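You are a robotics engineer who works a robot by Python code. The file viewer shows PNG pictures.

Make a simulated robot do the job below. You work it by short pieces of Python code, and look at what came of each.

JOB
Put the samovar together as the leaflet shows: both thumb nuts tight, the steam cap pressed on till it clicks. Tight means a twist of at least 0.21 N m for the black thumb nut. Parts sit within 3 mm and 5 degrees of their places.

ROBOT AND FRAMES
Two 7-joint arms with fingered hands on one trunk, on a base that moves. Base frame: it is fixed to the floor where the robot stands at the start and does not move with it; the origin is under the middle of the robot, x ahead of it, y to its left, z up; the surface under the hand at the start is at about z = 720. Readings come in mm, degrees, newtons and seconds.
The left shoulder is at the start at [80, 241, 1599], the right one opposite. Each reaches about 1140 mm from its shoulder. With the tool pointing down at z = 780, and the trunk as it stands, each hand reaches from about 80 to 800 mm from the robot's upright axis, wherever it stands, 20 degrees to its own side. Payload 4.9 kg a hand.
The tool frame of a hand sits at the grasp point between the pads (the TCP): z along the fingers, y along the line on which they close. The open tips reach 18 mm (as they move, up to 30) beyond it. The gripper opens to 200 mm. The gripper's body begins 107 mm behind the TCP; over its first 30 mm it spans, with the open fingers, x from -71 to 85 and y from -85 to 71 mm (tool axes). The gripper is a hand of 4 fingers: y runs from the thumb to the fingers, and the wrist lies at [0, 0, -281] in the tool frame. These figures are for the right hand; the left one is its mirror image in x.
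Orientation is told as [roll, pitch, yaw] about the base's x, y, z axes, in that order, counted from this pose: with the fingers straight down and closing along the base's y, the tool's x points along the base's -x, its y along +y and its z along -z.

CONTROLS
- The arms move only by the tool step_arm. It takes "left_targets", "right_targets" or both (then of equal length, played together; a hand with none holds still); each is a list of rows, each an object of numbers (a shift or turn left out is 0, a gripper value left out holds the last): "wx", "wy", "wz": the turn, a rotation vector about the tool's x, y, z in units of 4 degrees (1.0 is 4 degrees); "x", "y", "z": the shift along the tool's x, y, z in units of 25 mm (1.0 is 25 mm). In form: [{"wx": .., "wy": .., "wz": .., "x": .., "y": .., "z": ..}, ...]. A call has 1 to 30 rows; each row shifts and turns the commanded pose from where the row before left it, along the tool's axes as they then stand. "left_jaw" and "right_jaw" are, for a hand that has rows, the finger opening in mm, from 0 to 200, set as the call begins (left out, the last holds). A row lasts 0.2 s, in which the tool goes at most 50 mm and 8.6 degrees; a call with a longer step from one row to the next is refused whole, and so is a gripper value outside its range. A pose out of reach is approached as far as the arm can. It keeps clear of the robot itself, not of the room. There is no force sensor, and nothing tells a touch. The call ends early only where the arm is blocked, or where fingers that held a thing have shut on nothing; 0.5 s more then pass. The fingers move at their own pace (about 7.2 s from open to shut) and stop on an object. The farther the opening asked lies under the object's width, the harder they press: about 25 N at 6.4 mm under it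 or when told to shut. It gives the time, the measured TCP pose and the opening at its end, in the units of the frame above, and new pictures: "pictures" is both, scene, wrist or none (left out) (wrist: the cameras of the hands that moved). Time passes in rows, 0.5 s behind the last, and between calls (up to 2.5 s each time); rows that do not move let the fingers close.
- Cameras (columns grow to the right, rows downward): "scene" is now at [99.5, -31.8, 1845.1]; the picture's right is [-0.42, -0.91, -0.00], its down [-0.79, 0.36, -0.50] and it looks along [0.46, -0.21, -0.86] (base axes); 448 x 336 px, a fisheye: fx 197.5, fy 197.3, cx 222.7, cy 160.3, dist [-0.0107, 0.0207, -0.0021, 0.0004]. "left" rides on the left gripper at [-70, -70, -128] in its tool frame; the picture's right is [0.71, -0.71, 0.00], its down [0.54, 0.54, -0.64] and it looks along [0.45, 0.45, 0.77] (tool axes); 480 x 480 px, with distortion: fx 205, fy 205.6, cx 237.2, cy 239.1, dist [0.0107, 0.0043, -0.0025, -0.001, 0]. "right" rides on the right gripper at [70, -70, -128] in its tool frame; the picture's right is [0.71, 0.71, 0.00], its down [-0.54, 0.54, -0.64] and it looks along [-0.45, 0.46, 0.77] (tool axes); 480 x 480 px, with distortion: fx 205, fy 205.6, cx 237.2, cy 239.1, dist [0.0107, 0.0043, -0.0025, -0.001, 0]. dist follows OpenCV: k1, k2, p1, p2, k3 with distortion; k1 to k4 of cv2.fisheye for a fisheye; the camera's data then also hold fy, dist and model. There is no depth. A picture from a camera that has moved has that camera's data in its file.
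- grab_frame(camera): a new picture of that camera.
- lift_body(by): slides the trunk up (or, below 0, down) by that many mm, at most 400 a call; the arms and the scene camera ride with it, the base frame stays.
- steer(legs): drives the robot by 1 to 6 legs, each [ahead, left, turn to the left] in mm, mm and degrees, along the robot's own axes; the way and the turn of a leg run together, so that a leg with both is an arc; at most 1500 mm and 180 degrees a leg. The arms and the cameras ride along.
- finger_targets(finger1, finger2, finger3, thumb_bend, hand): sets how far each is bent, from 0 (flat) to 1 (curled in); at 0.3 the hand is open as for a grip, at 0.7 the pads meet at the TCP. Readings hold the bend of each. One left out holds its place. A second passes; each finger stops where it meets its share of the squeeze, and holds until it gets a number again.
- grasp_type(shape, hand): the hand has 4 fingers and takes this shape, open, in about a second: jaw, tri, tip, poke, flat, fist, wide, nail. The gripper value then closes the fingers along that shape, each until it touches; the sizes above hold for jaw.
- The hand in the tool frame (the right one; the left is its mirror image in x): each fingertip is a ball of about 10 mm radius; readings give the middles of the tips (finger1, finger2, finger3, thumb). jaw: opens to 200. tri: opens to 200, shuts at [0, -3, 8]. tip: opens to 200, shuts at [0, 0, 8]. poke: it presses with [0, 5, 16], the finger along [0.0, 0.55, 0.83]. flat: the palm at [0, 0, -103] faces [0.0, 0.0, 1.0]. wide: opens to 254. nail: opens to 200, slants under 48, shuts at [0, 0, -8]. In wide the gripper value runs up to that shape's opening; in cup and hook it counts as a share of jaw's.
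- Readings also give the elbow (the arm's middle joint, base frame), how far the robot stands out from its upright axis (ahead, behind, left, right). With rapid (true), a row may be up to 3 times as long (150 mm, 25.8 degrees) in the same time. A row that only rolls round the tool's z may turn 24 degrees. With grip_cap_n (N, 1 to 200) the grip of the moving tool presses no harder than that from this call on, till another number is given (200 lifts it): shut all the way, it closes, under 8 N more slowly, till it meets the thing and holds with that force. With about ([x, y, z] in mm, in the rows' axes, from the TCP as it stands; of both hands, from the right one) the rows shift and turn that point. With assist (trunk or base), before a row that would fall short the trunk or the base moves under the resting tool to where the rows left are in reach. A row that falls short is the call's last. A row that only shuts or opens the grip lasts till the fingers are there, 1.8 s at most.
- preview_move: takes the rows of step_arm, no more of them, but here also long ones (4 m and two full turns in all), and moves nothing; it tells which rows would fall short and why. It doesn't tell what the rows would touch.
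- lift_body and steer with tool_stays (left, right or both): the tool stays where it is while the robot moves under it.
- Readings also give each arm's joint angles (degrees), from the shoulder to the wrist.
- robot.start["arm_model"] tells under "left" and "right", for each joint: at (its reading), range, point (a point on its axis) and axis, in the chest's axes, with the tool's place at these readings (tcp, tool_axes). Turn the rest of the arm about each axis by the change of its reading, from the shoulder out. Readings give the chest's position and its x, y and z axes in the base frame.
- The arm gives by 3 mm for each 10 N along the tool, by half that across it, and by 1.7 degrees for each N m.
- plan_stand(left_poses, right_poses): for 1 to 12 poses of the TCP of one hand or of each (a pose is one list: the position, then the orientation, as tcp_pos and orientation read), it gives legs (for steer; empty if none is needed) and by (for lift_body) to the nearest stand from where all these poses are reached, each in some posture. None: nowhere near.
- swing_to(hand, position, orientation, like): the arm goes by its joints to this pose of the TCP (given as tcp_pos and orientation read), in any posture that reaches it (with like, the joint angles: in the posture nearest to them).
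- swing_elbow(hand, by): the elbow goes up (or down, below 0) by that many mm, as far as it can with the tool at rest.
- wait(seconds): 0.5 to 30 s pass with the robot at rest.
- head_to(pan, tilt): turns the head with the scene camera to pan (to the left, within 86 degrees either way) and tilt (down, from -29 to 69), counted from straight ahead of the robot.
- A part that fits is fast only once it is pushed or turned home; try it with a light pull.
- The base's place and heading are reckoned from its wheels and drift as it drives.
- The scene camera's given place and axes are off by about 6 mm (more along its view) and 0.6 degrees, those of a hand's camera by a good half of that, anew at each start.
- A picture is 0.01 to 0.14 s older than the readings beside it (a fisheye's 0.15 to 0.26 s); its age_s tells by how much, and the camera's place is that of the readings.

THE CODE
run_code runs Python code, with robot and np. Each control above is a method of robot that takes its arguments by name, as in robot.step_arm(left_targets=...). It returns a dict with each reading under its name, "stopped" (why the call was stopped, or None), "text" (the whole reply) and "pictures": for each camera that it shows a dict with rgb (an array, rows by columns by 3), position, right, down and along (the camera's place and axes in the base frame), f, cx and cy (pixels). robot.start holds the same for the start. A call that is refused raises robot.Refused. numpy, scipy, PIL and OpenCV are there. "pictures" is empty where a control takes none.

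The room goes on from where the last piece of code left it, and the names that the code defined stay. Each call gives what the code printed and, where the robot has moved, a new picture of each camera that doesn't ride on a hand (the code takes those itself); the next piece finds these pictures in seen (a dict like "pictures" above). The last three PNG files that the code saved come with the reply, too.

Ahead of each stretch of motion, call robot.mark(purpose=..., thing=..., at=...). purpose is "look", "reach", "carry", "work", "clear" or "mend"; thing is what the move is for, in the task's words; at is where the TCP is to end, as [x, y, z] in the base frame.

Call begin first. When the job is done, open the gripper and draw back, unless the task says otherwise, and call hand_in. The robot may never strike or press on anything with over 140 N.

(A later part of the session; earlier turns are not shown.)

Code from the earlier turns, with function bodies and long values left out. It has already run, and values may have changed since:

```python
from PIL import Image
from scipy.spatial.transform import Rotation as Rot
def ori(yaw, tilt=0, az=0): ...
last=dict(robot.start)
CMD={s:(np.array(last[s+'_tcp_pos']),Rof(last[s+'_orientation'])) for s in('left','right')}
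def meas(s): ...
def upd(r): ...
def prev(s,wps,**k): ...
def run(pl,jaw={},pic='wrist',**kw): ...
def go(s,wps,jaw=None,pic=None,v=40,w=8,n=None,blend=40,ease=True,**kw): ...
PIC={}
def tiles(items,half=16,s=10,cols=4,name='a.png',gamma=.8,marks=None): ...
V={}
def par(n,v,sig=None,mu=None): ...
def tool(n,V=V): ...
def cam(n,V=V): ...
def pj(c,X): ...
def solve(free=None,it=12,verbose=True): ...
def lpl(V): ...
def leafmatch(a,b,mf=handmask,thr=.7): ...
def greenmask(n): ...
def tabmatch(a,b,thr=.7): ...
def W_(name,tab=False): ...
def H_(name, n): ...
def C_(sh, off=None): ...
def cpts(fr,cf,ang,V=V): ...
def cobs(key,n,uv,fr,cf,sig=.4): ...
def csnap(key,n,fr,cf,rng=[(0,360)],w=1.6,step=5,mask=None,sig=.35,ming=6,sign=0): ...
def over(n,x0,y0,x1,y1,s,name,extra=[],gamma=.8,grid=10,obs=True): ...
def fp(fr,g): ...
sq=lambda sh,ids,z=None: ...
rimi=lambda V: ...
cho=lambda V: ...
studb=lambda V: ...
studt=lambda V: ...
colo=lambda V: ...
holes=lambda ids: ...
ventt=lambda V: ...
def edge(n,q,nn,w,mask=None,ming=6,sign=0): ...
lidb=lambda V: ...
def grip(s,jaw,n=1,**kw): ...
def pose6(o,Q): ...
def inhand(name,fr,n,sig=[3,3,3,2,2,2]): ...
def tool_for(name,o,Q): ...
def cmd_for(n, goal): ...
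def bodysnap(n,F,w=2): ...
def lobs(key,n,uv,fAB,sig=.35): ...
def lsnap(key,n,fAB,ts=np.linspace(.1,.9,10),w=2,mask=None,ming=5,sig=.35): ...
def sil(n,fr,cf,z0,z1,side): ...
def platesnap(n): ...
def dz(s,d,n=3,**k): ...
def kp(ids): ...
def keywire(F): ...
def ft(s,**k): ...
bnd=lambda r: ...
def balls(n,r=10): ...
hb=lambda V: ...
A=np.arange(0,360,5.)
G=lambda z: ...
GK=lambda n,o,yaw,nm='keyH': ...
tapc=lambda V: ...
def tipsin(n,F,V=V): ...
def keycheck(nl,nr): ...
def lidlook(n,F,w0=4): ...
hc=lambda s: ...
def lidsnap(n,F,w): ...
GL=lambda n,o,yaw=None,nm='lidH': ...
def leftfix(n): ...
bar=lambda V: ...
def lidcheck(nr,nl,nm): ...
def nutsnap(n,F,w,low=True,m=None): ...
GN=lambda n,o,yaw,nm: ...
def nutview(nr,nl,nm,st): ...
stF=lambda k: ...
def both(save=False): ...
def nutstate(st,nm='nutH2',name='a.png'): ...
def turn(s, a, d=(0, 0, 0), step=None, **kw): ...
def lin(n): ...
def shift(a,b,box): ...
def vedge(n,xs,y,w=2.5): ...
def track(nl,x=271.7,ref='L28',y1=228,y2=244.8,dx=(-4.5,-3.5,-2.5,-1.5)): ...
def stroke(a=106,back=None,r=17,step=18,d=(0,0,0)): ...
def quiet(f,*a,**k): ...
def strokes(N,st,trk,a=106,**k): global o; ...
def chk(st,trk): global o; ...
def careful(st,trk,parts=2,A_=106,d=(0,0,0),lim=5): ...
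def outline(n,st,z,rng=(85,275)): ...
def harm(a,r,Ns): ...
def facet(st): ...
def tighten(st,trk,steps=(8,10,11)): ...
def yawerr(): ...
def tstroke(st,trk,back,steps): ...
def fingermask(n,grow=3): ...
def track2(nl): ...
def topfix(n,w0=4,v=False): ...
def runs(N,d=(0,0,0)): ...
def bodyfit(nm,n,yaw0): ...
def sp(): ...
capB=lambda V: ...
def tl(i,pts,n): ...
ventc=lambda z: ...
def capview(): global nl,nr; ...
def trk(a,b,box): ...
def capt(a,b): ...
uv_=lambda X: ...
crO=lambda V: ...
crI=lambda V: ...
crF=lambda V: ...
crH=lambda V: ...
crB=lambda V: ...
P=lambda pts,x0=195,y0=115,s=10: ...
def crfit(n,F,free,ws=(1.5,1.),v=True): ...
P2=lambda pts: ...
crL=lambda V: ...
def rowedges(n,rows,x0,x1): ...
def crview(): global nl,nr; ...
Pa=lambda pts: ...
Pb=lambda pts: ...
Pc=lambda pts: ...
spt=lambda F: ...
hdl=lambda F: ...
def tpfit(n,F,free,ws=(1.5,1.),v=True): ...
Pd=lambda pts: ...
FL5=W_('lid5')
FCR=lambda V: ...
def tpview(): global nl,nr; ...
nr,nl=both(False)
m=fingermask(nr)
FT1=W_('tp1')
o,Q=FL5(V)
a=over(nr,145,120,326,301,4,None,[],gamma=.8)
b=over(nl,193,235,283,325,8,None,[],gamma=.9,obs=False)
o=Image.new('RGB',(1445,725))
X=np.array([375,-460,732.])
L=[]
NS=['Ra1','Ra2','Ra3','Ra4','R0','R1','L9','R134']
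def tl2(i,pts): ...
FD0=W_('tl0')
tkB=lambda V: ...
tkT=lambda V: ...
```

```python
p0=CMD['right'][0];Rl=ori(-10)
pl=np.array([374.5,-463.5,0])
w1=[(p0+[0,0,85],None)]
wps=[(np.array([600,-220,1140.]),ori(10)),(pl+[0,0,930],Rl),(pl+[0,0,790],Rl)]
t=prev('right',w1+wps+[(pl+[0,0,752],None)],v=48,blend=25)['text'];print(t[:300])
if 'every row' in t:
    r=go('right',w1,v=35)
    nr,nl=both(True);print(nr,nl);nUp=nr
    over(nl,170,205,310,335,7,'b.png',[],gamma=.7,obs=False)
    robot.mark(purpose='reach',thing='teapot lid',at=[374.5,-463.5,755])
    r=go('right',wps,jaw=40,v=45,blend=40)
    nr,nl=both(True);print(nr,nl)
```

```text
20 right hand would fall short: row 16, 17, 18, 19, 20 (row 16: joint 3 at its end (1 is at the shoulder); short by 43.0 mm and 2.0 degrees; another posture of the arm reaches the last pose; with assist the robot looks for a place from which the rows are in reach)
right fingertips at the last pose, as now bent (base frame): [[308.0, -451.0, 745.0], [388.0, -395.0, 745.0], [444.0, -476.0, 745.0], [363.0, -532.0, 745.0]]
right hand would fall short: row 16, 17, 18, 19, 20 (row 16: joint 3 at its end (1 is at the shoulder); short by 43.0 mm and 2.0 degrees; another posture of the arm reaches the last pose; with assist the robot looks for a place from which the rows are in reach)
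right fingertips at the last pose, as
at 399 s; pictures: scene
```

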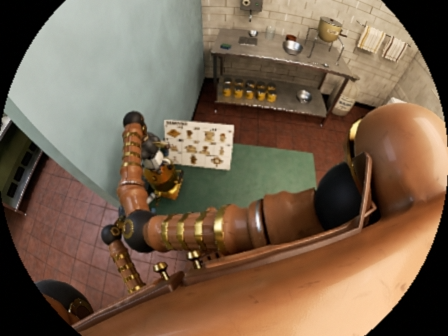

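```python
for yaw in(-10,-50,-100):
  for mid in ([(600,-220,1130),(480,-430,880)],[(620,-300,1120),(500,-480,860)],[(600,-200,1130),(520,-330,860)],[(640,-300,1130),(560,-560,900)]):
    Rl=ori(yaw)
    wps=[(np.array(mid[0],float),ori((19+yaw)/2)),(np.array(mid[1],float),Rl),(pl+[0,0,790],Rl)]
    t=prev('right',w1+wps+[(pl+[0,0,752],None)],v=48,blend=25)['text'];print(yaw,mid,t[:130].split('\n')[0])
```

```text
19 right hand would fall short: row 17, 18, 19 (row 17: joint 3 at its end (1 is at the shoulder); short by 42.0 mm and 0.0 degrees; another posture of the arm reaches the last pose; with assist the robot looks for a place from which the rows are in reach)
right fingertips at the last pose, as now bent (base frame): [[307.0, -451.0, 745.0], [387.0, -395.0, 745.0], [444.0, -476.0, 745.0], [363.0, -532.0, 745.0]]
-10 [(600, -220, 1130), (480, -430, 880)] right hand would fall short: row 17, 18, 19 (row 17: joint 3 at its end (1 is at the shoulder); short by 42.0 mm and 0.0 degrees; 
21 right hand would fall short: row 19, 20, 21 (row 19: joint 3 at its end (1 is at the shoulder); short by 30.0 mm and 0.0 degrees; another posture of the arm reaches the last pose; with assist the robot looks for a place from which the rows are in reach)
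right fingertips at the last pose, as now bent (base frame): [[308.0, -451.0, 745.0], [388.0, -395.0, 745.0], [444.0, -475.0, 745.0], [363.0, -532.0, 745.0]]
-10 [(620, -300, 1120), (500, -480, 860)] right hand would fall short: row 19, 20, 21 (row 19: joint 3 at its end (1 is at the shoulder); short by 30.0 mm and 0.0 degrees; 
19 right hand would fall short: row 16, 17, 18, 19 (row 16: joint 3 at its end (1 is at the shoulder); short by 3.0 mm and 0.0 degrees; another posture of the arm reaches the last pose; with assist the robot looks for a place from which the rows are in reach)
right fingertips at the last pose, as now bent (base frame): [[308.0, -451.0, 745.0], [388.0, -395.0, 745.0], [445.0, -475.0, 745.0], [363.0, -532.0, 745.0]]
-10 [(600, -200, 1130), (520, -330, 860)] right hand would fall short: row 16, 17, 18, 19 (row 16: joint 3 at its end (1 is at the shoulder); short by 3.0 mm and 0.0 degree
23 right hand would fall short: row 21, 22, 23 (row 21: joint 3 at its end (1 is at the shoulder); short by 30.0 mm and 0.0 degrees; another posture of the arm reaches the last pose; with assist the robot looks for a place from which the rows are in reach)
right fingertips at the last pose, as now bent (base frame): [[307.0, -451.0, 745.0], [387.0, -395.0, 745.0], [444.0, -476.0, 745.0], [363.0, -532.0, 745.0]]
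-10 [(640, -300, 1130), (560, -560, 900)] right hand would fall short: row 21, 22, 23 (row 21: joint 3 at its end (1 is at the shoulder); short by 30.0 mm and 0.0 degrees; 
19 right hand would fall short: row 17, 18, 19 (row 17: joint 3 at its end (1 is at the shoulder); short by 42.0 mm and 0.0 degrees; another posture of the arm reaches the last pose; with assist the robot looks for a place from which the rows are in reach)
right fingertips at the last pose, as now bent (base frame): [[331.0, -410.0, 745.0], [428.0, -419.0, 745.0], [420.0, -517.0, 745.0], [322.0, -508.0, 745.0]]
-50 [(600, -220, 1130), (480, -430, 880)] right hand would fall short: row 17, 18, 19 (row 17: joint 3 at its end (1 is at the shoulder); short by 42.0 mm and 0.0 degrees; 
21 right hand would fall short: row 19, 20, 21 (row 19: joint 3 at its end (1 is at the shoulder); short by 30.0 mm and 0.0 degrees; another posture of the arm reaches the last pose; with assist the robot looks for a place from which the rows are in reach)
right fingertips at the last pose, as now bent (base frame): [[331.0, -411.0, 745.0], [428.0, -419.0, 745.0], [420.0, -517.0, 745.0], [322.0, -508.0, 745.0]]
-50 [(620, -300, 1120), (500, -480, 860)] right hand would fall short: row 19, 20, 21 (row 19: joint 3 at its end (1 is at the shoulder); short by 30.0 mm and 0.0 degrees; 
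19 right hand would fall short: row 16, 17, 18, 19 (row 16: joint 3 at its end (1 is at the shoulder); short by 3.0 mm and 0.0 degrees; another posture of the arm reaches the last pose; with assist the robot looks for a place from which the rows are in reach)
right fingertips at the last pose, as now bent (base frame): [[331.0, -410.0, 745.0], [428.0, -419.0, 745.0], [420.0, -517.0, 745.0], [322.0, -508.0, 745.0]]
-50 [(600, -200, 1130), (520, -330, 860)] right hand would fall short: row 16, 17, 18, 19 (row 16: joint 3 at its end (1 is at the shoulder); short by 3.0 mm and 0.0 degree
23 right hand would fall short: row 21, 22, 23 (row 21: joint 3 at its end (1 is at the shoulder); short by 30.0 mm and 0.0 degrees; another posture of the arm reaches the last pose; with assist the robot looks for a place from which the rows are in reach)
right fingertips at the last pose, as now bent (base frame): [[331.0, -410.0, 745.0], [428.0, -419.0, 745.0], [420.0, -517.0, 745.0], [321.0, -508.0, 745.0]]
-50 [(640, -300, 1130), (560, -560, 900)] right hand would fall short: row 21, 22, 23 (row 21: joint 3 at its end (1 is at the shoulder); short by 30.0 mm and 0.0 degrees; 
22 right hand would fall short: row 20, 21, 22 (row 20: joint 3 at its end (1 is at the shoulder); short by 40.0 mm and 0.0 degrees; another posture of the arm reaches the last pose; with assist the robot looks for a place from which the rows are in reach)
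right fingertips at the last pose, as now bent (base frame): [[387.0, -395.0, 745.0], [443.0, -475.0, 745.0], [363.0, -532.0, 745.0], [306.0, -451.0, 745.0]]
-100 [(600, -220, 1130), (480, -430, 880)] right hand would fall short: row 20, 21, 22 (row 20: joint 3 at its end (1 is at the shoulder); short by 40.0 mm and 0.0 degrees; 
22 right hand would fall short: row 20, 21, 22 (row 20: joint 3 at its end (1 is at the shoulder); short by 29.0 mm and 0.0 degrees; another posture of the arm reaches the last pose; with assist the robot looks for a place from which the rows are in reach)
right fingertips at the last pose, as now bent (base frame): [[388.0, -396.0, 745.0], [444.0, -475.0, 745.0], [363.0, -532.0, 745.0], [307.0, -451.0, 745.0]]
-100 [(620, -300, 1120), (500, -480, 860)] right hand would fall short: row 20, 21, 22 (row 20: joint 3 at its end (1 is at the shoulder); short by 29.0 mm and 0.0 degrees; 
23 right hand would fall short: row 21, 22, 23 (row 21: joint 3 at its end (1 is at the shoulder); short by 48.0 mm and 0.0 degrees; another posture of the arm reaches the last pose; with assist the robot looks for a place from which the rows are in reach)
right fingertips at the last pose, as now bent (base frame): [[388.0, -396.0, 745.0], [444.0, -476.0, 745.0], [363.0, -532.0, 745.0], [307.0, -451.0, 745.0]]
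-100 [(600, -200, 1130), (520, -330, 860)] right hand would fall short: row 21, 22, 23 (row 21: joint 3 at its end (1 is at the shoulder); short by 48.0 mm and 0.0 degrees; 
24 right hand would fall short: row 22, 23, 24 (row 22: joint 3 at its end (1 is at the shoulder); short by 29.0 mm and 0.0 degrees; another posture of the arm reaches the last pose; with assist the robot looks for a place from which the rows are in reach)
right fingertips at the last pose, as now bent (base frame): [[387.0, -395.0, 745.0], [443.0, -475.0, 745.0], [363.0, -532.0, 745.0], [306.0, -451.0, 745.0]]
-100 [(640, -300, 1130), (560, -560, 900)] right hand would fall short: row 22, 23, 24 (row 22: joint 3 at its end (1 is at the shoulder); short by 29.0 mm and 0.0 degrees;
at 399 s; pictures: scene
```

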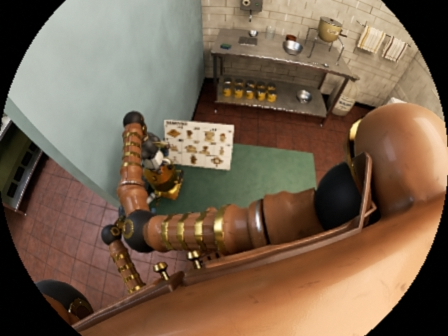

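```python
from scipy.optimize import least_squares
AM=robot.start['arm_model']['right']
def fk(q,full=False):
    R=np.eye(3);t=np.zeros(3);pts=[]
    for i in range(7):
        a=np.array(AM['axis'][i]);p=np.array(AM['point'][i]);pts.append(R@p+t)
        Ri=Rot.from_rotvec(a/np.linalg.norm(a)*np.radians(q[i]-AM['at'][i])).as_matrix();t=R@(p-Ri@p)+t;R=R@Ri
    C=np.array(last['chest axes']).T;c=np.array(last['chest position'])
    out=(c+C@(R@np.array(AM['tcp'])+t),C@R@np.array(AM['tool_axes']).T)
    return out+(c+np.array(pts)@C.T,) if full else out
q0=np.array(last['right_joint angles']);print(fk(q0)[0],last['right_tcp_pos'],fk(q0,1)[2][3],last['right_elbow'])
def ik(p,R,qs,fix=None):
    def f(q):
        a,B=fk(q);r=np.r_[a-p,300*Rot.from_matrix(B@R.T).as_rotvec(),.02*(q-qs)]
        return np.r_[r,q[fix[0]]-fix[1]] if fix else r
    return least_squares(f,qs).x
qa=ik(w1[0][0],CMD['right'][1],q0,(4,-66));print(qa)
for q3 in(135,125,115,105,95):
    qb=ik(pl+[0,0,810],ori(0),np.array([-90,40,120,95,-25,-60,-110.]),(2,q3));print(qb.round(),fk(qb,1)[2][3].round())
    print('   ',[fk(qa+(qb-qa)*s)[0].round().tolist() for s in(.1,.2,.35,.5,.75)])
qb=ik(pl+[0,0,810],ori(0),np.array([0,-25,-20,95,0,-66,-140.]),(0,0));print(qb.round(),fk(qb,1)[2][3].round())
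print('   ',[fk(qa+(qb-qa)*s)[0].round().tolist() for s in(.1,.2,.35,.5,.75)])
```

```text
[ 695.63   -3.68 1060.14] [699.2, -4.9, 1057.2] [ 283.5   -37.43 1378.16] [283.5, -41.1, 1377.9]
[ -72.86   66.34   86.29   87.7   -66.    -92.54 -113.25]
[ -67.   50.  154.  113.  -22.  -68. -167.] [ 283. -111. 1285.]
    [[689.0, -38.0, 1090.0], [675.0, -76.0, 1040.0], [646.0, -138.0, 972.0], [606.0, -208.0, 914.0], [510.0, -336.0, 841.0]]
[ -66.   50.  153.  113.  -23.  -68. -167.] [ 284. -111. 1284.]
    [[689.0, -38.0, 1090.0], [675.0, -76.0, 1040.0], [646.0, -139.0, 973.0], [606.0, -209.0, 914.0], [511.0, -336.0, 842.0]]
[ -66.   50.  153.  113.  -23.  -68. -166.] [ 284. -112. 1284.]
    [[689.0, -38.0, 1090.0], [675.0, -76.0, 1040.0], [646.0, -139.0, 973.0], [606.0, -209.0, 914.0], [511.0, -337.0, 842.0]]
[ -66.   50.  153.  113.  -24.  -68. -166.] [ 284. -113. 1283.]
    [[689.0, -39.0, 1090.0], [675.0, -76.0, 1041.0], [646.0, -140.0, 973.0], [606.0, -210.0, 915.0], [512.0, -337.0, 843.0]]
[ -66.   50.  152.  112.  -24.  -69. -165.] [ 284. -114. 1282.]
    [[689.0, -39.0, 1090.0], [675.0, -77.0, 1041.0], [646.0, -140.0, 973.0], [606.0, -210.0, 915.0], [512.0, -337.0, 843.0]]
[  0. -34.  10. 113.   6. -79. -90.] [ -24. -462. 1207.]
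    [[774.0, -111.0, 1126.0], [822.0, -215.0, 1114.0], [848.0, -351.0, 1090.0], [821.0, -453.0, 1044.0], [659.0, -536.0, 917.0]]
at 399 s; pictures: none, as the robot has not moved
```

```python
for st in([580,-230,1140],[540,-260,1120],[520,-330,1100]):
  qa2=ik(np.array(st,float),ori(19.3),qa);print(st,qa2.round())
  for q1 in(0,-20,-40):
    qb=ik(pl+[0,0,810],ori(10),np.array([q1,-30,10+q1*-1.2,110,0,-76,-100.]),(0,q1));print('  ',qb.round(),fk(qb,1)[2][3].round())
    print('     ',[fk(qa2+(qb-qa2)*s)[0].round().tolist() for s in(.1,.2,.35,.5,.65,.8)])
print(quiet(prev,'right',w1+[(np.array([540,-260,1120.]),None)],v=48,blend=25)['text'][:100])
```

```text
[580, -230, 1140] [ -82.   58.   99.  125.  -59. -102. -142.]
   [   0.  -34.   10.  113.    6.  -79. -100.] [ -24. -462. 1207.]
      [[668.0, -299.0, 1163.0], [731.0, -364.0, 1185.0], [783.0, -442.0, 1194.0], [786.0, -498.0, 1154.0], [735.0, -534.0, 1063.0], [618.0, -542.0, 943.0]]
   [-20. -37.  17. 113.  11. -77. -87.] [ -11. -547. 1220.]
      [[663.0, -287.0, 1158.0], [724.0, -336.0, 1175.0], [778.0, -391.0, 1180.0], [787.0, -427.0, 1140.0], [741.0, -455.0, 1052.0], [629.0, -475.0, 938.0]]
   [-40. -42.  23. 113.  16. -74. -72.] [  28. -634. 1242.]
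      [[658.0, -276.0, 1154.0], [718.0, -310.0, 1168.0], [771.0, -341.0, 1169.0], [780.0, -355.0, 1127.0], [735.0, -373.0, 1040.0], [626.0, -407.0, 929.0]]
[540, -260, 1120] [ -87.   57.  106.  131.  -55. -101. -145.]
   [   0.  -34.   10.  113.    6.  -79. -100.] [ -24. -462. 1207.]
      [[638.0, -323.0, 1149.0], [708.0, -384.0, 1180.0], [769.0, -456.0, 1200.0], [780.0, -507.0, 1168.0], [735.0, -540.0, 1077.0], [621.0, -545.0, 953.0]]
   [-20. -37.  17. 113.  11. -77. -87.] [ -11. -547. 1220.]
      [[633.0, -312.0, 1145.0], [703.0, -358.0, 1171.0], [766.0, -407.0, 1188.0], [782.0, -437.0, 1155.0], [743.0, -460.0, 1068.0], [634.0, -478.0, 948.0]]
   [-40. -42.  23. 113.  16. -74. -72.] [  28. -634. 1242.]
      [[629.0, -302.0, 1141.0], [698.0, -334.0, 1165.0], [762.0, -358.0, 1179.0], [778.0, -366.0, 1144.0], [739.0, -378.0, 1057.0], [632.0, -408.0, 941.0]]
[520, -330, 1100] [ -84.   53.  112.  135.  -49. -103. -153.]
   [   0.  -34.   10.  113.    6.  -79. -100.] [ -24. -462. 1207.]
      [[615.0, -392.0, 1133.0], [685.0, -448.0, 1167.0], [746.0, -512.0, 1194.0], [760.0, -550.0, 1167.0], [720.0, -568.0, 1080.0], [613.0, -560.0, 956.0]]
   [-20. -37.  17. 113.  11. -77. -87.] [ -11. -547. 1220.]
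      [[612.0, -382.0, 1129.0], [683.0, -425.0, 1160.0], [749.0, -465.0, 1184.0], [769.0, -482.0, 1157.0], [734.0, -490.0, 1072.0], [630.0, -494.0, 952.0]]
   [-40. -42.  23. 113.  16. -74. -72.] [  28. -634. 1242.]
      [[611.0, -373.0, 1126.0], [682.0, -402.0, 1155.0], [751.0, -418.0, 1177.0], [772.0, -413.0, 1148.0], [736.0, -410.0, 1064.0], [632.0, -424.0, 946.0]]
every row is in reach
right fingertips at the last pose, as now bent (base frame): [[476.0, -283.0,
at 399 s; pictures: scene
```

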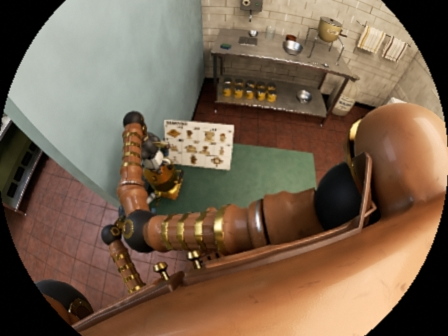

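```python
def jac(q):
    a,B=fk(q);J=[]
    for i in range(7):
        d=q.copy();d[i]+=.01;a2,B2=fk(d);J.append(np.r_[a2-a,300*Rot.from_matrix(B2@B.T).as_rotvec()]/.01)
    return np.array(J).T,a,B
def follow(q,pts,R):
    mx=[];p=fk(q)[0]
    for g in pts:
        g=np.array(g,float)
        for x in np.linspace(p,g,max(2,int(np.linalg.norm(g-p)/25)))[1:]:
            for _ in range(2):
                J,a,B=jac(q);q=q+np.linalg.pinv(J)@np.r_[x-a,300*Rot.from_matrix(R@B.T).as_rotvec()]
            mx.append(q)
        p=g
    return q,np.array(mx)
R19=ori(19.3)
for b in([0,0],[-80,0],[-120,0],[-100,60],[-140,50],[-80,120]):
    b=np.array(b+[0.]);q,m=follow(qa.copy(),[np.array([600,-220,1120])-b,np.array([470,-400,880])-b,pl+[0,0,790]-b,pl+[0,0,755]-b],R19)
    q2,m2=follow(q,[pl+[0,0,790]-b,np.array([470,-400,880])-b,np.array([620,-200,1150])-b,np.array([699,-4,1165])-b,np.array([699,-4,1130])-b],R19)
    print(b,q.round(),abs(m).max(0).round(),'|',q2.round(),abs(m2).max(0).round())
```

```text
[0. 0. 0.] [ -94.   38.  158.  104.  -14.  -68. -163.] [ 94.  65. 158. 124.  65. 100. 163.] | [ -73.   64.   85.   87.  -64.  -93. -112.] [ 94.  66. 158. 123.  66. 103. 163.]
[-80.   0.   0.] [ -82.   36.  145.   98.  -21.  -70. -160.] [ 82.  65. 145. 113.  65.  98. 161.] | [ -61.   67.   82.   72.  -65.  -90. -109.] [ 82.  69. 144. 113.  67. 100. 161.]
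[-120.    0.    0.] [ -76.   35.  138.   95.  -24.  -70. -158.] [ 76.  65. 138. 108.  65.  96. 159.] | [ -54.   68.   80.   63.  -66.  -88. -107.] [ 76.  70. 138. 108.  67.  99. 159.]
[-100.   60.    0.] [ -69.   32.  139.   95.  -22.  -71. -166.] [ 73.  65. 139. 112.  65.  99. 167.] | [ -58.   66.   82.   76.  -64.  -91. -116.] [ 70.  68. 139. 112.  66. 101. 167.]
[-140.   50.    0.] [ -65.   32.  132.   92.  -25.  -71. -163.] [ 72.  66. 132. 106.  65.  97. 164.] | [ -51.   67.   80.   66.  -65.  -89. -112.] [ 66.  69. 132. 106.  67.  99. 164.]
[-80. 120.   0.] [ -62.   29.  138.   94.  -20.  -73. -174.] [ 73.  65. 138. 116.  65. 101. 175.] | [ -60.   63.   84.   86.  -63.  -94. -124.] [ 63.  65. 138. 116.  64. 103. 175.]
at 399 s; pictures: none, as the robot has not moved
```

```python
ring=np.array([[-80+400*np.cos(a),-150+400*np.sin(a),0] for a in np.linspace(0,6.28,90)])
o=Image.new('RGB',(1440,960))
for i,n in enumerate(['R0','R8','L0','R75','R134','R1']): o.paste(over(n,0,0,480,480,1,None,[ring],gamma=.6,grid=0,obs=False),(480*(i%3),480*(i//3)))
o.save('a.png')
```

```text
at 399 s; pictures: a.png
```

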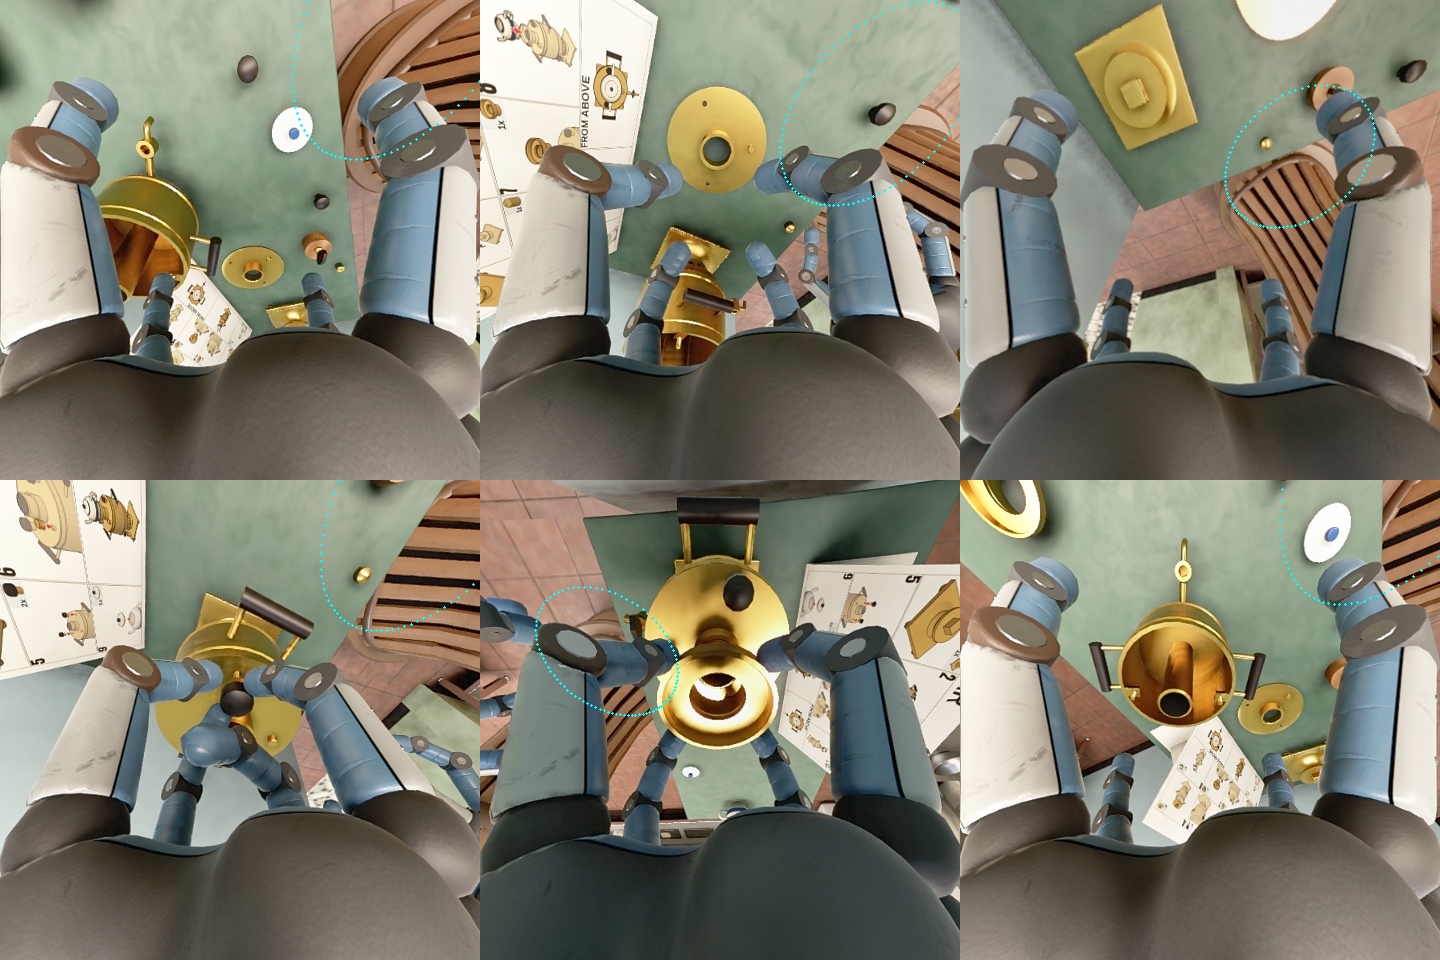

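```python
wps=w1+[(np.array([630,-230,1135.]),ori(10)),(np.array([520.5,-520,830.]),ori(-15.2))]
t=quiet(prev,'right',wps,v=45,blend=25)['text'];print(t[:100])
if 'every row' in t:
    r=go('right',w1,v=35)
    nr,nl=both(True);print(nr,nl);nUp=nr
    over(nl,170,205,310,335,7,'b.png',[],gamma=.7,obs=False)
    robot.mark(purpose='reach',thing='teapot lid',at=[374.5,-462,755])
    r=go('right',wps[1:],jaw=50,v=45,blend=60)
    r=upd(robot.steer(legs=[[-73.6,136.7,-9.8]],tool_stays='left'));print(r['text'])
    for s in('left','right'): CMD[s]=meas(s)
    nr,nl=both(True);print(nr,nl,V['d_'+nl])
```

```text
every row is in reach
right fingertips at the last pose, as now bent (base frame): [[455.0, -502.0, 
right t 400.0 pos [ 697.1   -4.3 1142.7] ori [0.0, 0.1, 19.3] err [-0.8  0.   0.3] [-0.03  0.09 -0.2 ] w 119.5 stop None
   q [-73.2, 65.3, 85.1, 88.1, -65.0, -93.7, -112.5] tips [[69.4, 0.2, 8.6], [0.6, 69.4, 7.4], [-70.1, -0.1, 7.9], [0.1, -70.3, 7.5]] chest [74.7, -194.3, 1599.7]
R145 L141
right t 403.9 pos [ 519.1 -520.8  831.3] ori [-0.1, 0.0, -15.1] err [-1.4 -0.8  1.3] [-0.1   0.03  0.1 ] w 50.6 stop None
   q [-64.5, 36.7, 130.9, 104.3, -27.4, -79.5, -132.4] tips [[33.2, 0.1, 7.5], [-0.3, 34.3, 7.4], [-33.6, 0.6, 8.7], [-0.1, -34.5, 8.0]] chest [74.5, -196.1, 1598.0]
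time_s: 408.1
left_tcp_pos: [527.6, 77.8, 989.4]
left_orientation: [38.0, 31.0, -148.6]
left_gripper_width: 96.0
left_shape: jaw
left_bend: [0.51, 0.51, 0.51, 0.51]
left_fingertips: [[-56.5, 0.7, 8.3], [0.5, 57.1, 8.0], [57.4, -0.4, 7.8], [0.5, -56.5, 8.0]]
left_joint angles: [2.5, -24.0, -2.9, 120.7, 21.7, -54.4, -75.9]
left_elbow: [-77.2, 163.2, 1175.9]
right_tcp_pos: [378.5, -460.4, 831.3]
right_orientation: [-0.2, 0.0, -24.6]
right_gripper_width: 50.6
right_shape: jaw
right_bend: [0.6, 0.6, 0.6, 0.6]
right_fingertips: [[33.2, 0.1, 7.5], [-0.3, 34.3, 7.4], [-33.6, 0.6, 8.7], [-0.1, -34.5, 8.0]]
right_joint angles: [-64.5, 36.8, 130.8, 104.3, -27.5, -79.4, -132.3]
right_elbow: [200.2, -100.1, 1224.2]
trunk travel left (down, up): [-616.0, 224.0]
robot x, y, heading: [-14.6, -68.2, 0.0]
stands out: [603.0, 300.0, 323.0, 478.0]
chest position: [-9.5, -67.9, 1598.0]
chest axes: [[1.0, 0.0042, -0.0018], [-0.0042, 1.0, -0.0002], [0.0018, 0.0002, 1.0]]
head pan, tilt: [-24.5, 59.6]
R146 L142 [ 0.35  0.32 -0.47  0.02  0.02 -0.01]
at 408 s; pictures: scene, R145.png, b.png, R146.png
```

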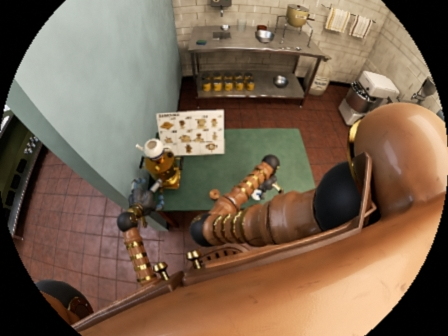

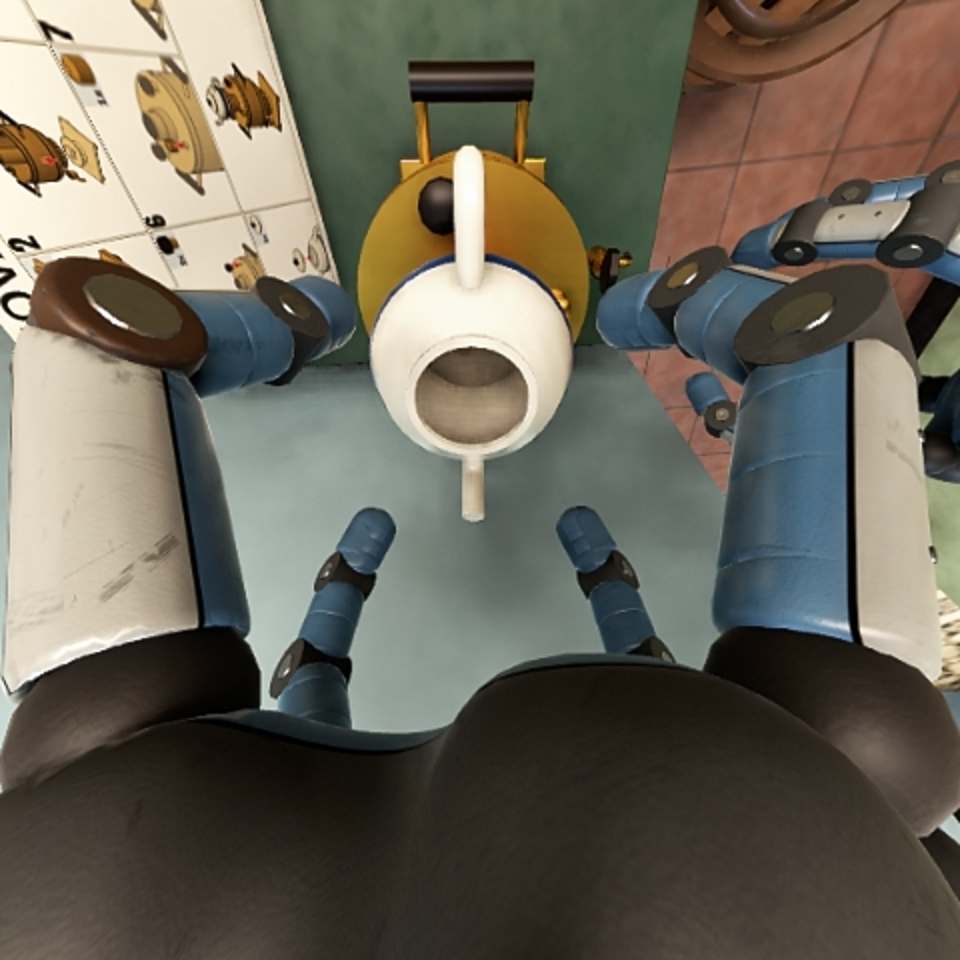

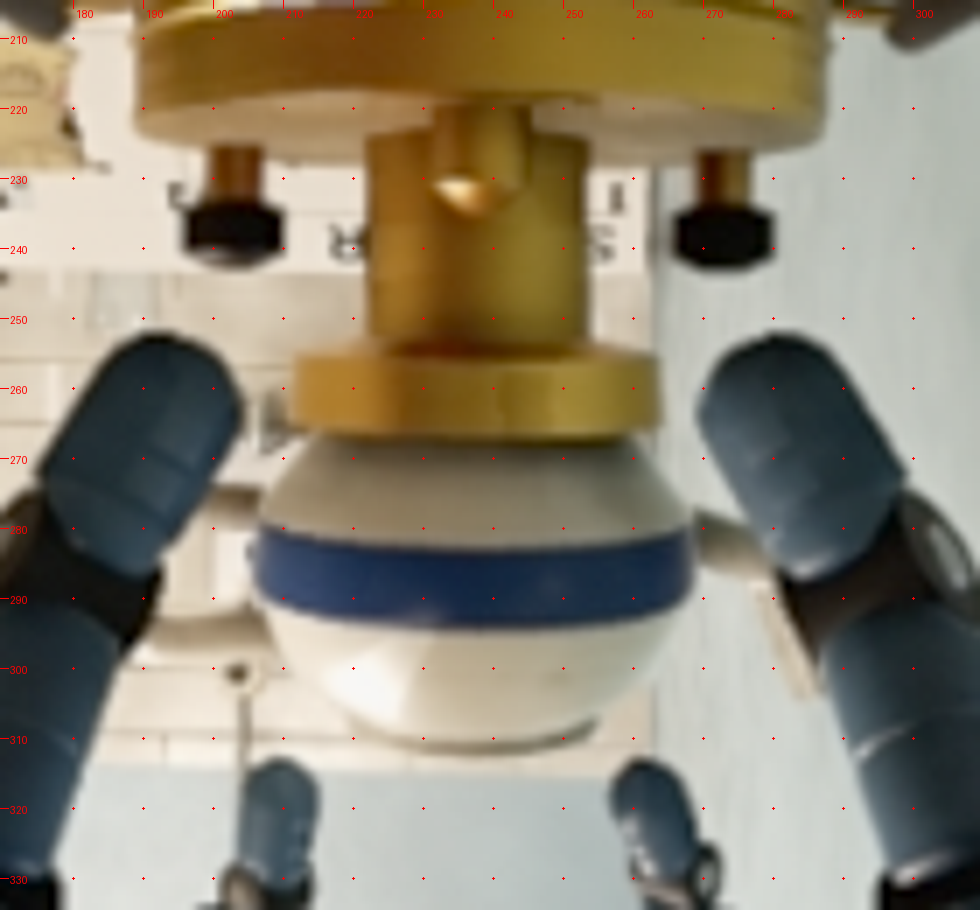

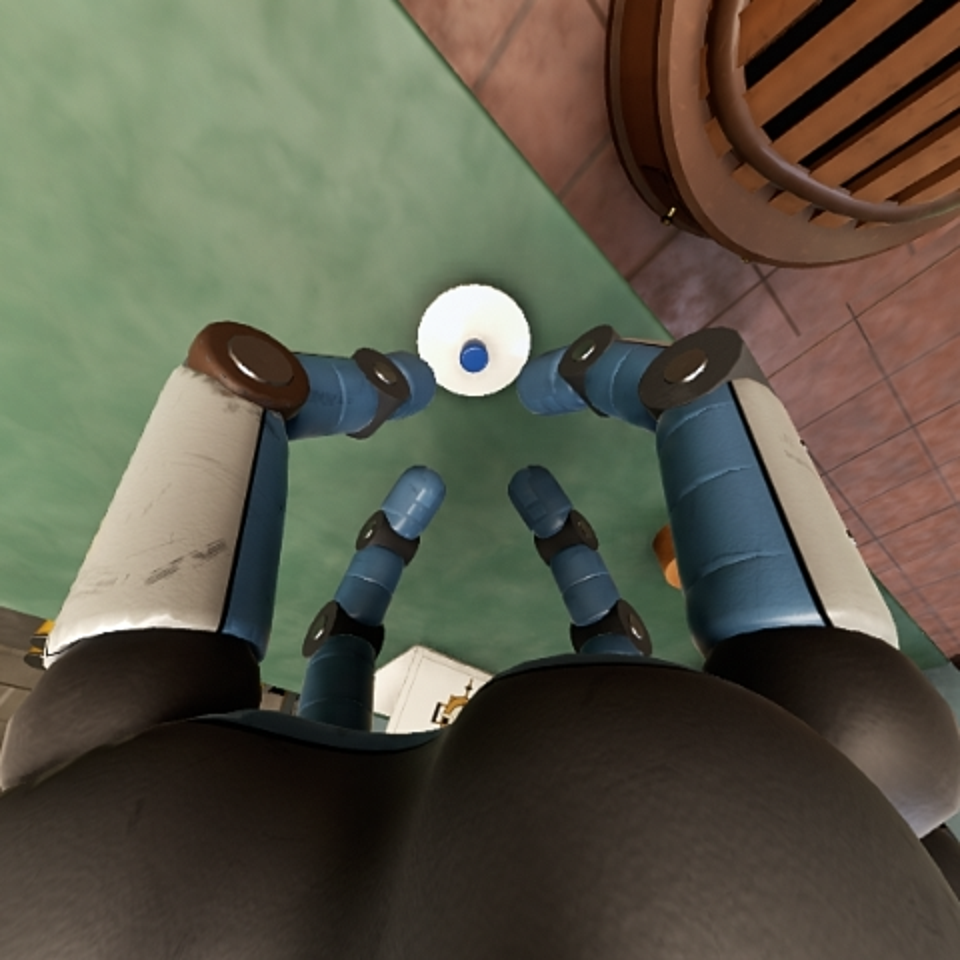

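```python
par('tl1',V['tl0'],[8,8,.01]);FD1=W_('tl1')
def tlfit(n,F,free,ws=(3,1.5,1.),v=True,knob=True):
    m=fingermask(n)
    for w in ws:
        csnap('tlR',n,F,'tlR',[(50,310)],w=w,mask=m,step=4)
        if knob and w<2: csnap('tkB',n,F,tkB,[(-60,60)],w=w,step=12);csnap('tkT',n,F,tkT,[(90,270)],w=w,step=12)
        solve(free,verbose=v and w==ws[-1])
tlfit(nr,FD1,['tl1'],ws=(4,1.5,1))
c=cmd_for(nr,(np.array([*V['tl1'][:2],755.3]),ori(-24.6)));c=(c[0]-[0,0,.0],c[1]);print(c[0],tool(nr)[0])
t=quiet(prev,'right',[c])['text'];print(t[:60])
if 'every row' in t:
    r=go('right',[c],jaw=30,n=5)
    nr,nl=both(False);print(nr,nl)
    par('tl2',pose6(*FD1(V)),[4,4,3,.01,.01,.01]);FD2=W_('tl2');tlfit(nr,FD2,['tl2']);print(tipsin(nr,FD2))
    over(nr,185,160,290,265,8,'a.png',[],gamma=1.)
```

```text
tl1 [ 375.82 -461.88   -0.  ] +- [0.11 0.11 0.01]
{'tlR@R146': 0.48, 'tkB@R146': 0.21, 'tkT@R146': 0.16}
[ 376.37 -462.48  754.77] [ 377.89 -459.87  831.83]
every row is in reach
right fingertips at the last pose, as 
right t 410.1 pos [ 376.  -460.4  754. ] ori [-0.1, 0.0, -24.6] err [-0.4  2.1 -0.8] [-0.04 -0.01 -0.05] w 29.8 stop None
   q [-63.1, 32.5, 131.6, 91.9, -25.3, -70.7, -129.6] tips [[25.5, 0.1, 8.9], [0.0, 24.4, 7.9], [-23.2, -0.7, 8.6], [-0.1, -24.2, 7.3]] chest [-9.4, -68.1, 1598.0]
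R147 L143
tl2 [ 376.95 -461.66  715.83   -0.      0.      0.  ] +- [0.43 0.21 0.65 0.01 0.01 0.01]
{'tlR@R147': 0.37, 'tkB@R147': 0.19, 'tkT@R147': 0.64}
[[-24.02  11.7   29.22]
 [  9.28  23.18  30.17]
 [ 19.93  -9.3   29.51]
 [-10.85 -21.05  30.85]]
at 410 s; pictures: scene, a.png
```

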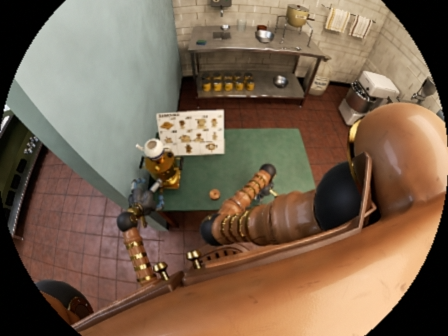

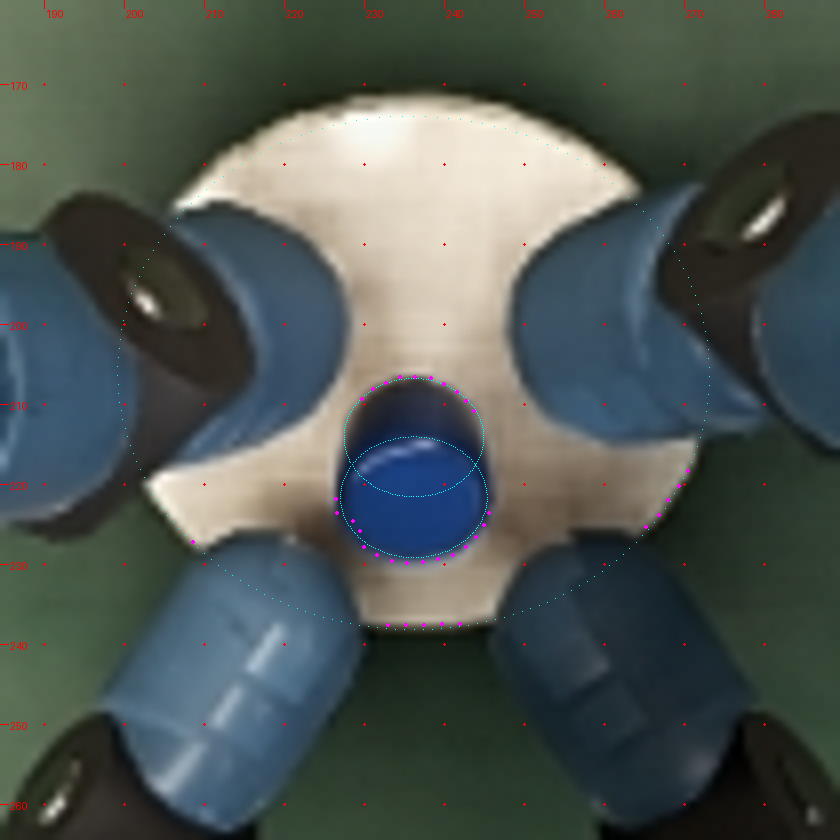

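```python
p0=CMD['right'][0]+[0.6,-1.6,0.6]
r=run({'right':[(p0,CMD['right'][1]),(p0,CMD['right'][1])]},{'right':0},None,grip_cap_n=10)
nr,nl=both(False);print(nr,nl,tool(nr)[0])
over(nr,185,160,290,265,8,'a.png',[cpts(FD2,f,A) for f in(C_('tlR'),tkT)],gamma=1.)
```

```text
right t 411.0 pos [ 375.7 -463.1  755.4] ori [-0.1, 0.0, -24.6] err [-1.3  1.   0. ] [-0.04 -0.01 -0.05] w 7.5 stop None
   q [-62.9, 32.4, 131.4, 92.1, -25.1, -71.0, -129.8] tips [[16.9, 0.1, 10.5], [-0.1, 16.1, 10.6], [-15.5, 0.0, 10.3], [0.0, -15.9, 8.9]] chest [-9.7, -67.6, 1598.2]
R148 L144 [ 375.45 -463.02  756.13]
at 411 s; pictures: scene, a.png
```

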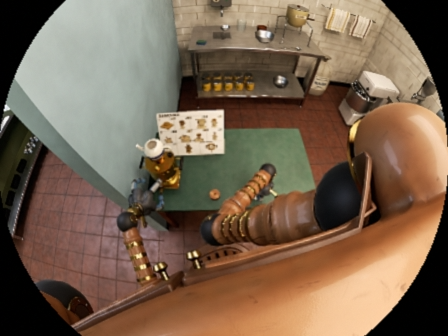

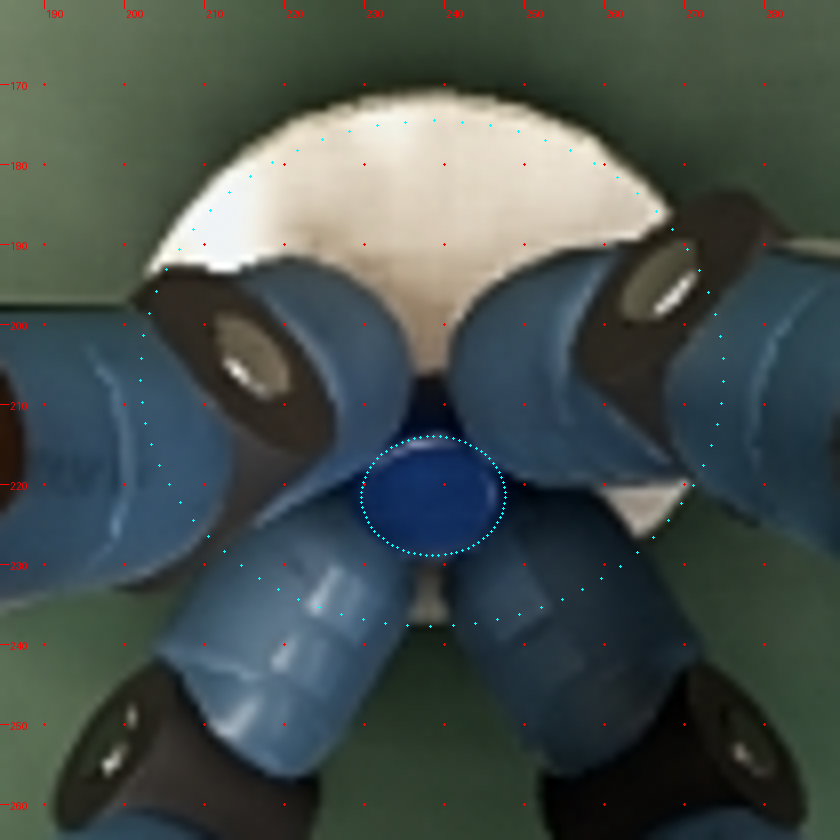

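```python
nG=nr
robot.mark(purpose='carry',thing='teapot lid',at=[700,-2,1130])
dz('right',20,2)
nr,nl=both(False);print(nr,nl,trk(nG,nr,(215,165,260,185)),trk(nG,nr,(229,212,248,230)))
over(nr,185,160,290,265,8,'a.png',[],gamma=1.)
p0=CMD['right'][0]
wps=[(p0+[10,0,110],None),(np.array([610,-230,1150.]),ori(10)),(np.array([700,-2,1180.]),ori(19.5)),(np.array([700,-2,1153.]),ori(19.5))]
t=quiet(prev,'right',wps+[(np.array([700,-2,1122.]),None)],v=42,blend=25)['text'];print(t[:200])
```

```text
right t 411.8 pos [ 374.1 -461.7  775.8] ori [-0.2, 0.0, -24.5] err [-2.9  2.4  0.4] [-0.13  0.04  0.05] w 8.9 stop None
   q [-63.9, 33.6, 131.7, 95.5, -25.6, -73.2, -130.3] tips [[14.7, 0.8, 7.7], [0.3, 14.9, 9.1], [-14.1, 1.0, 8.8], [0.8, -15.4, 7.8]] chest [-9.5, -67.7, 1598.0]
R149 L145 (array([-0.2, -0.2]), 0.99) (array([0.4, 0.1]), 0.61)
every row is in reach
right fingertips at the last pose, as now bent (base frame): [[685.0, -5.0, 1114.0], [695.0, 13.0, 1113.0], [712.0, 4.0, 1114.0], [705.0, -16.0, 1114.0]]
at 412 s; pictures: scene, a.png
```

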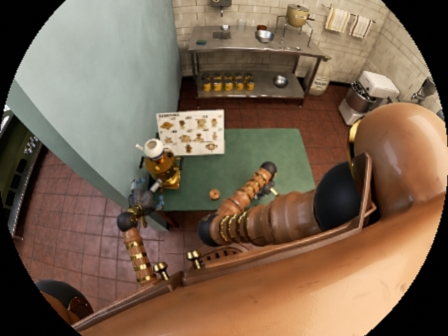

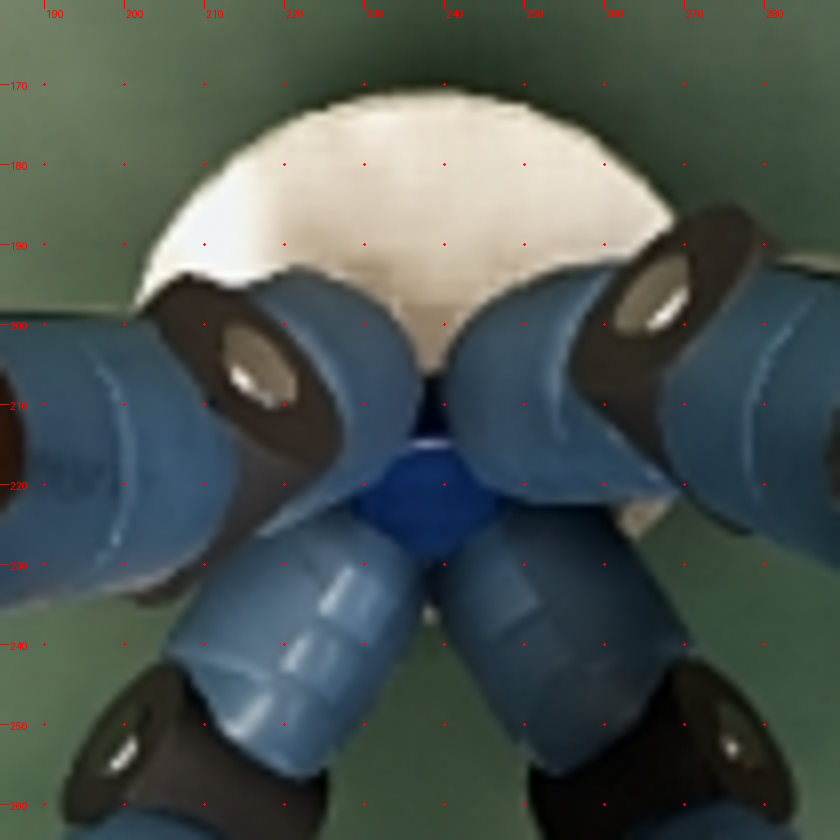

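```python
nG2=nr
nr,nl=both(False);a=trk(nG2,nr,(215,165,260,185));b=trk(nG2,nr,(229,212,248,230));print(nr,a,b,PIC[nr]['tips'])
if abs(a[0]).max()<=.2 and b[1]>.95:
    r=go('right',wps,v=40,blend=25)
    nr,nl=both(True);print(nr,nl,trk(nG2,nr,(229,212,248,230)))
    over(nl,190,270,290,350,10,'b.png',[],gamma=.9,obs=False)
    over(nr,175,140,300,265,8,'a.png',[],gamma=1.3)
```

```text
R150 (array([0., 0.]), 1.0) (array([0., 0.]), 1.0) [[14.7, 0.8, 7.7], [0.3, 14.9, 9.1], [-14.1, 1.0, 8.8], [0.8, -15.4, 7.8]]
right t 417.3 pos [ 701.    -3.  1153.3] ori [0.0, 0.2, 19.2] err [ 1.  -1.   0.3] [-0.07  0.19 -0.3 ] w 8.1 stop None
   q [-63.8, 65.8, 80.0, 79.1, -64.2, -94.4, -121.0] tips [[15.4, 0.7, 8.7], [0.5, 13.8, 9.0], [-12.9, -0.1, 9.1], [0.1, -16.2, 9.1]] chest [-7.8, -66.0, 1599.0]
R151 L147 (array([-0.9, -1. ]), 0.91)
at 417 s; pictures: scene, R151.png, b.png, a.png
```

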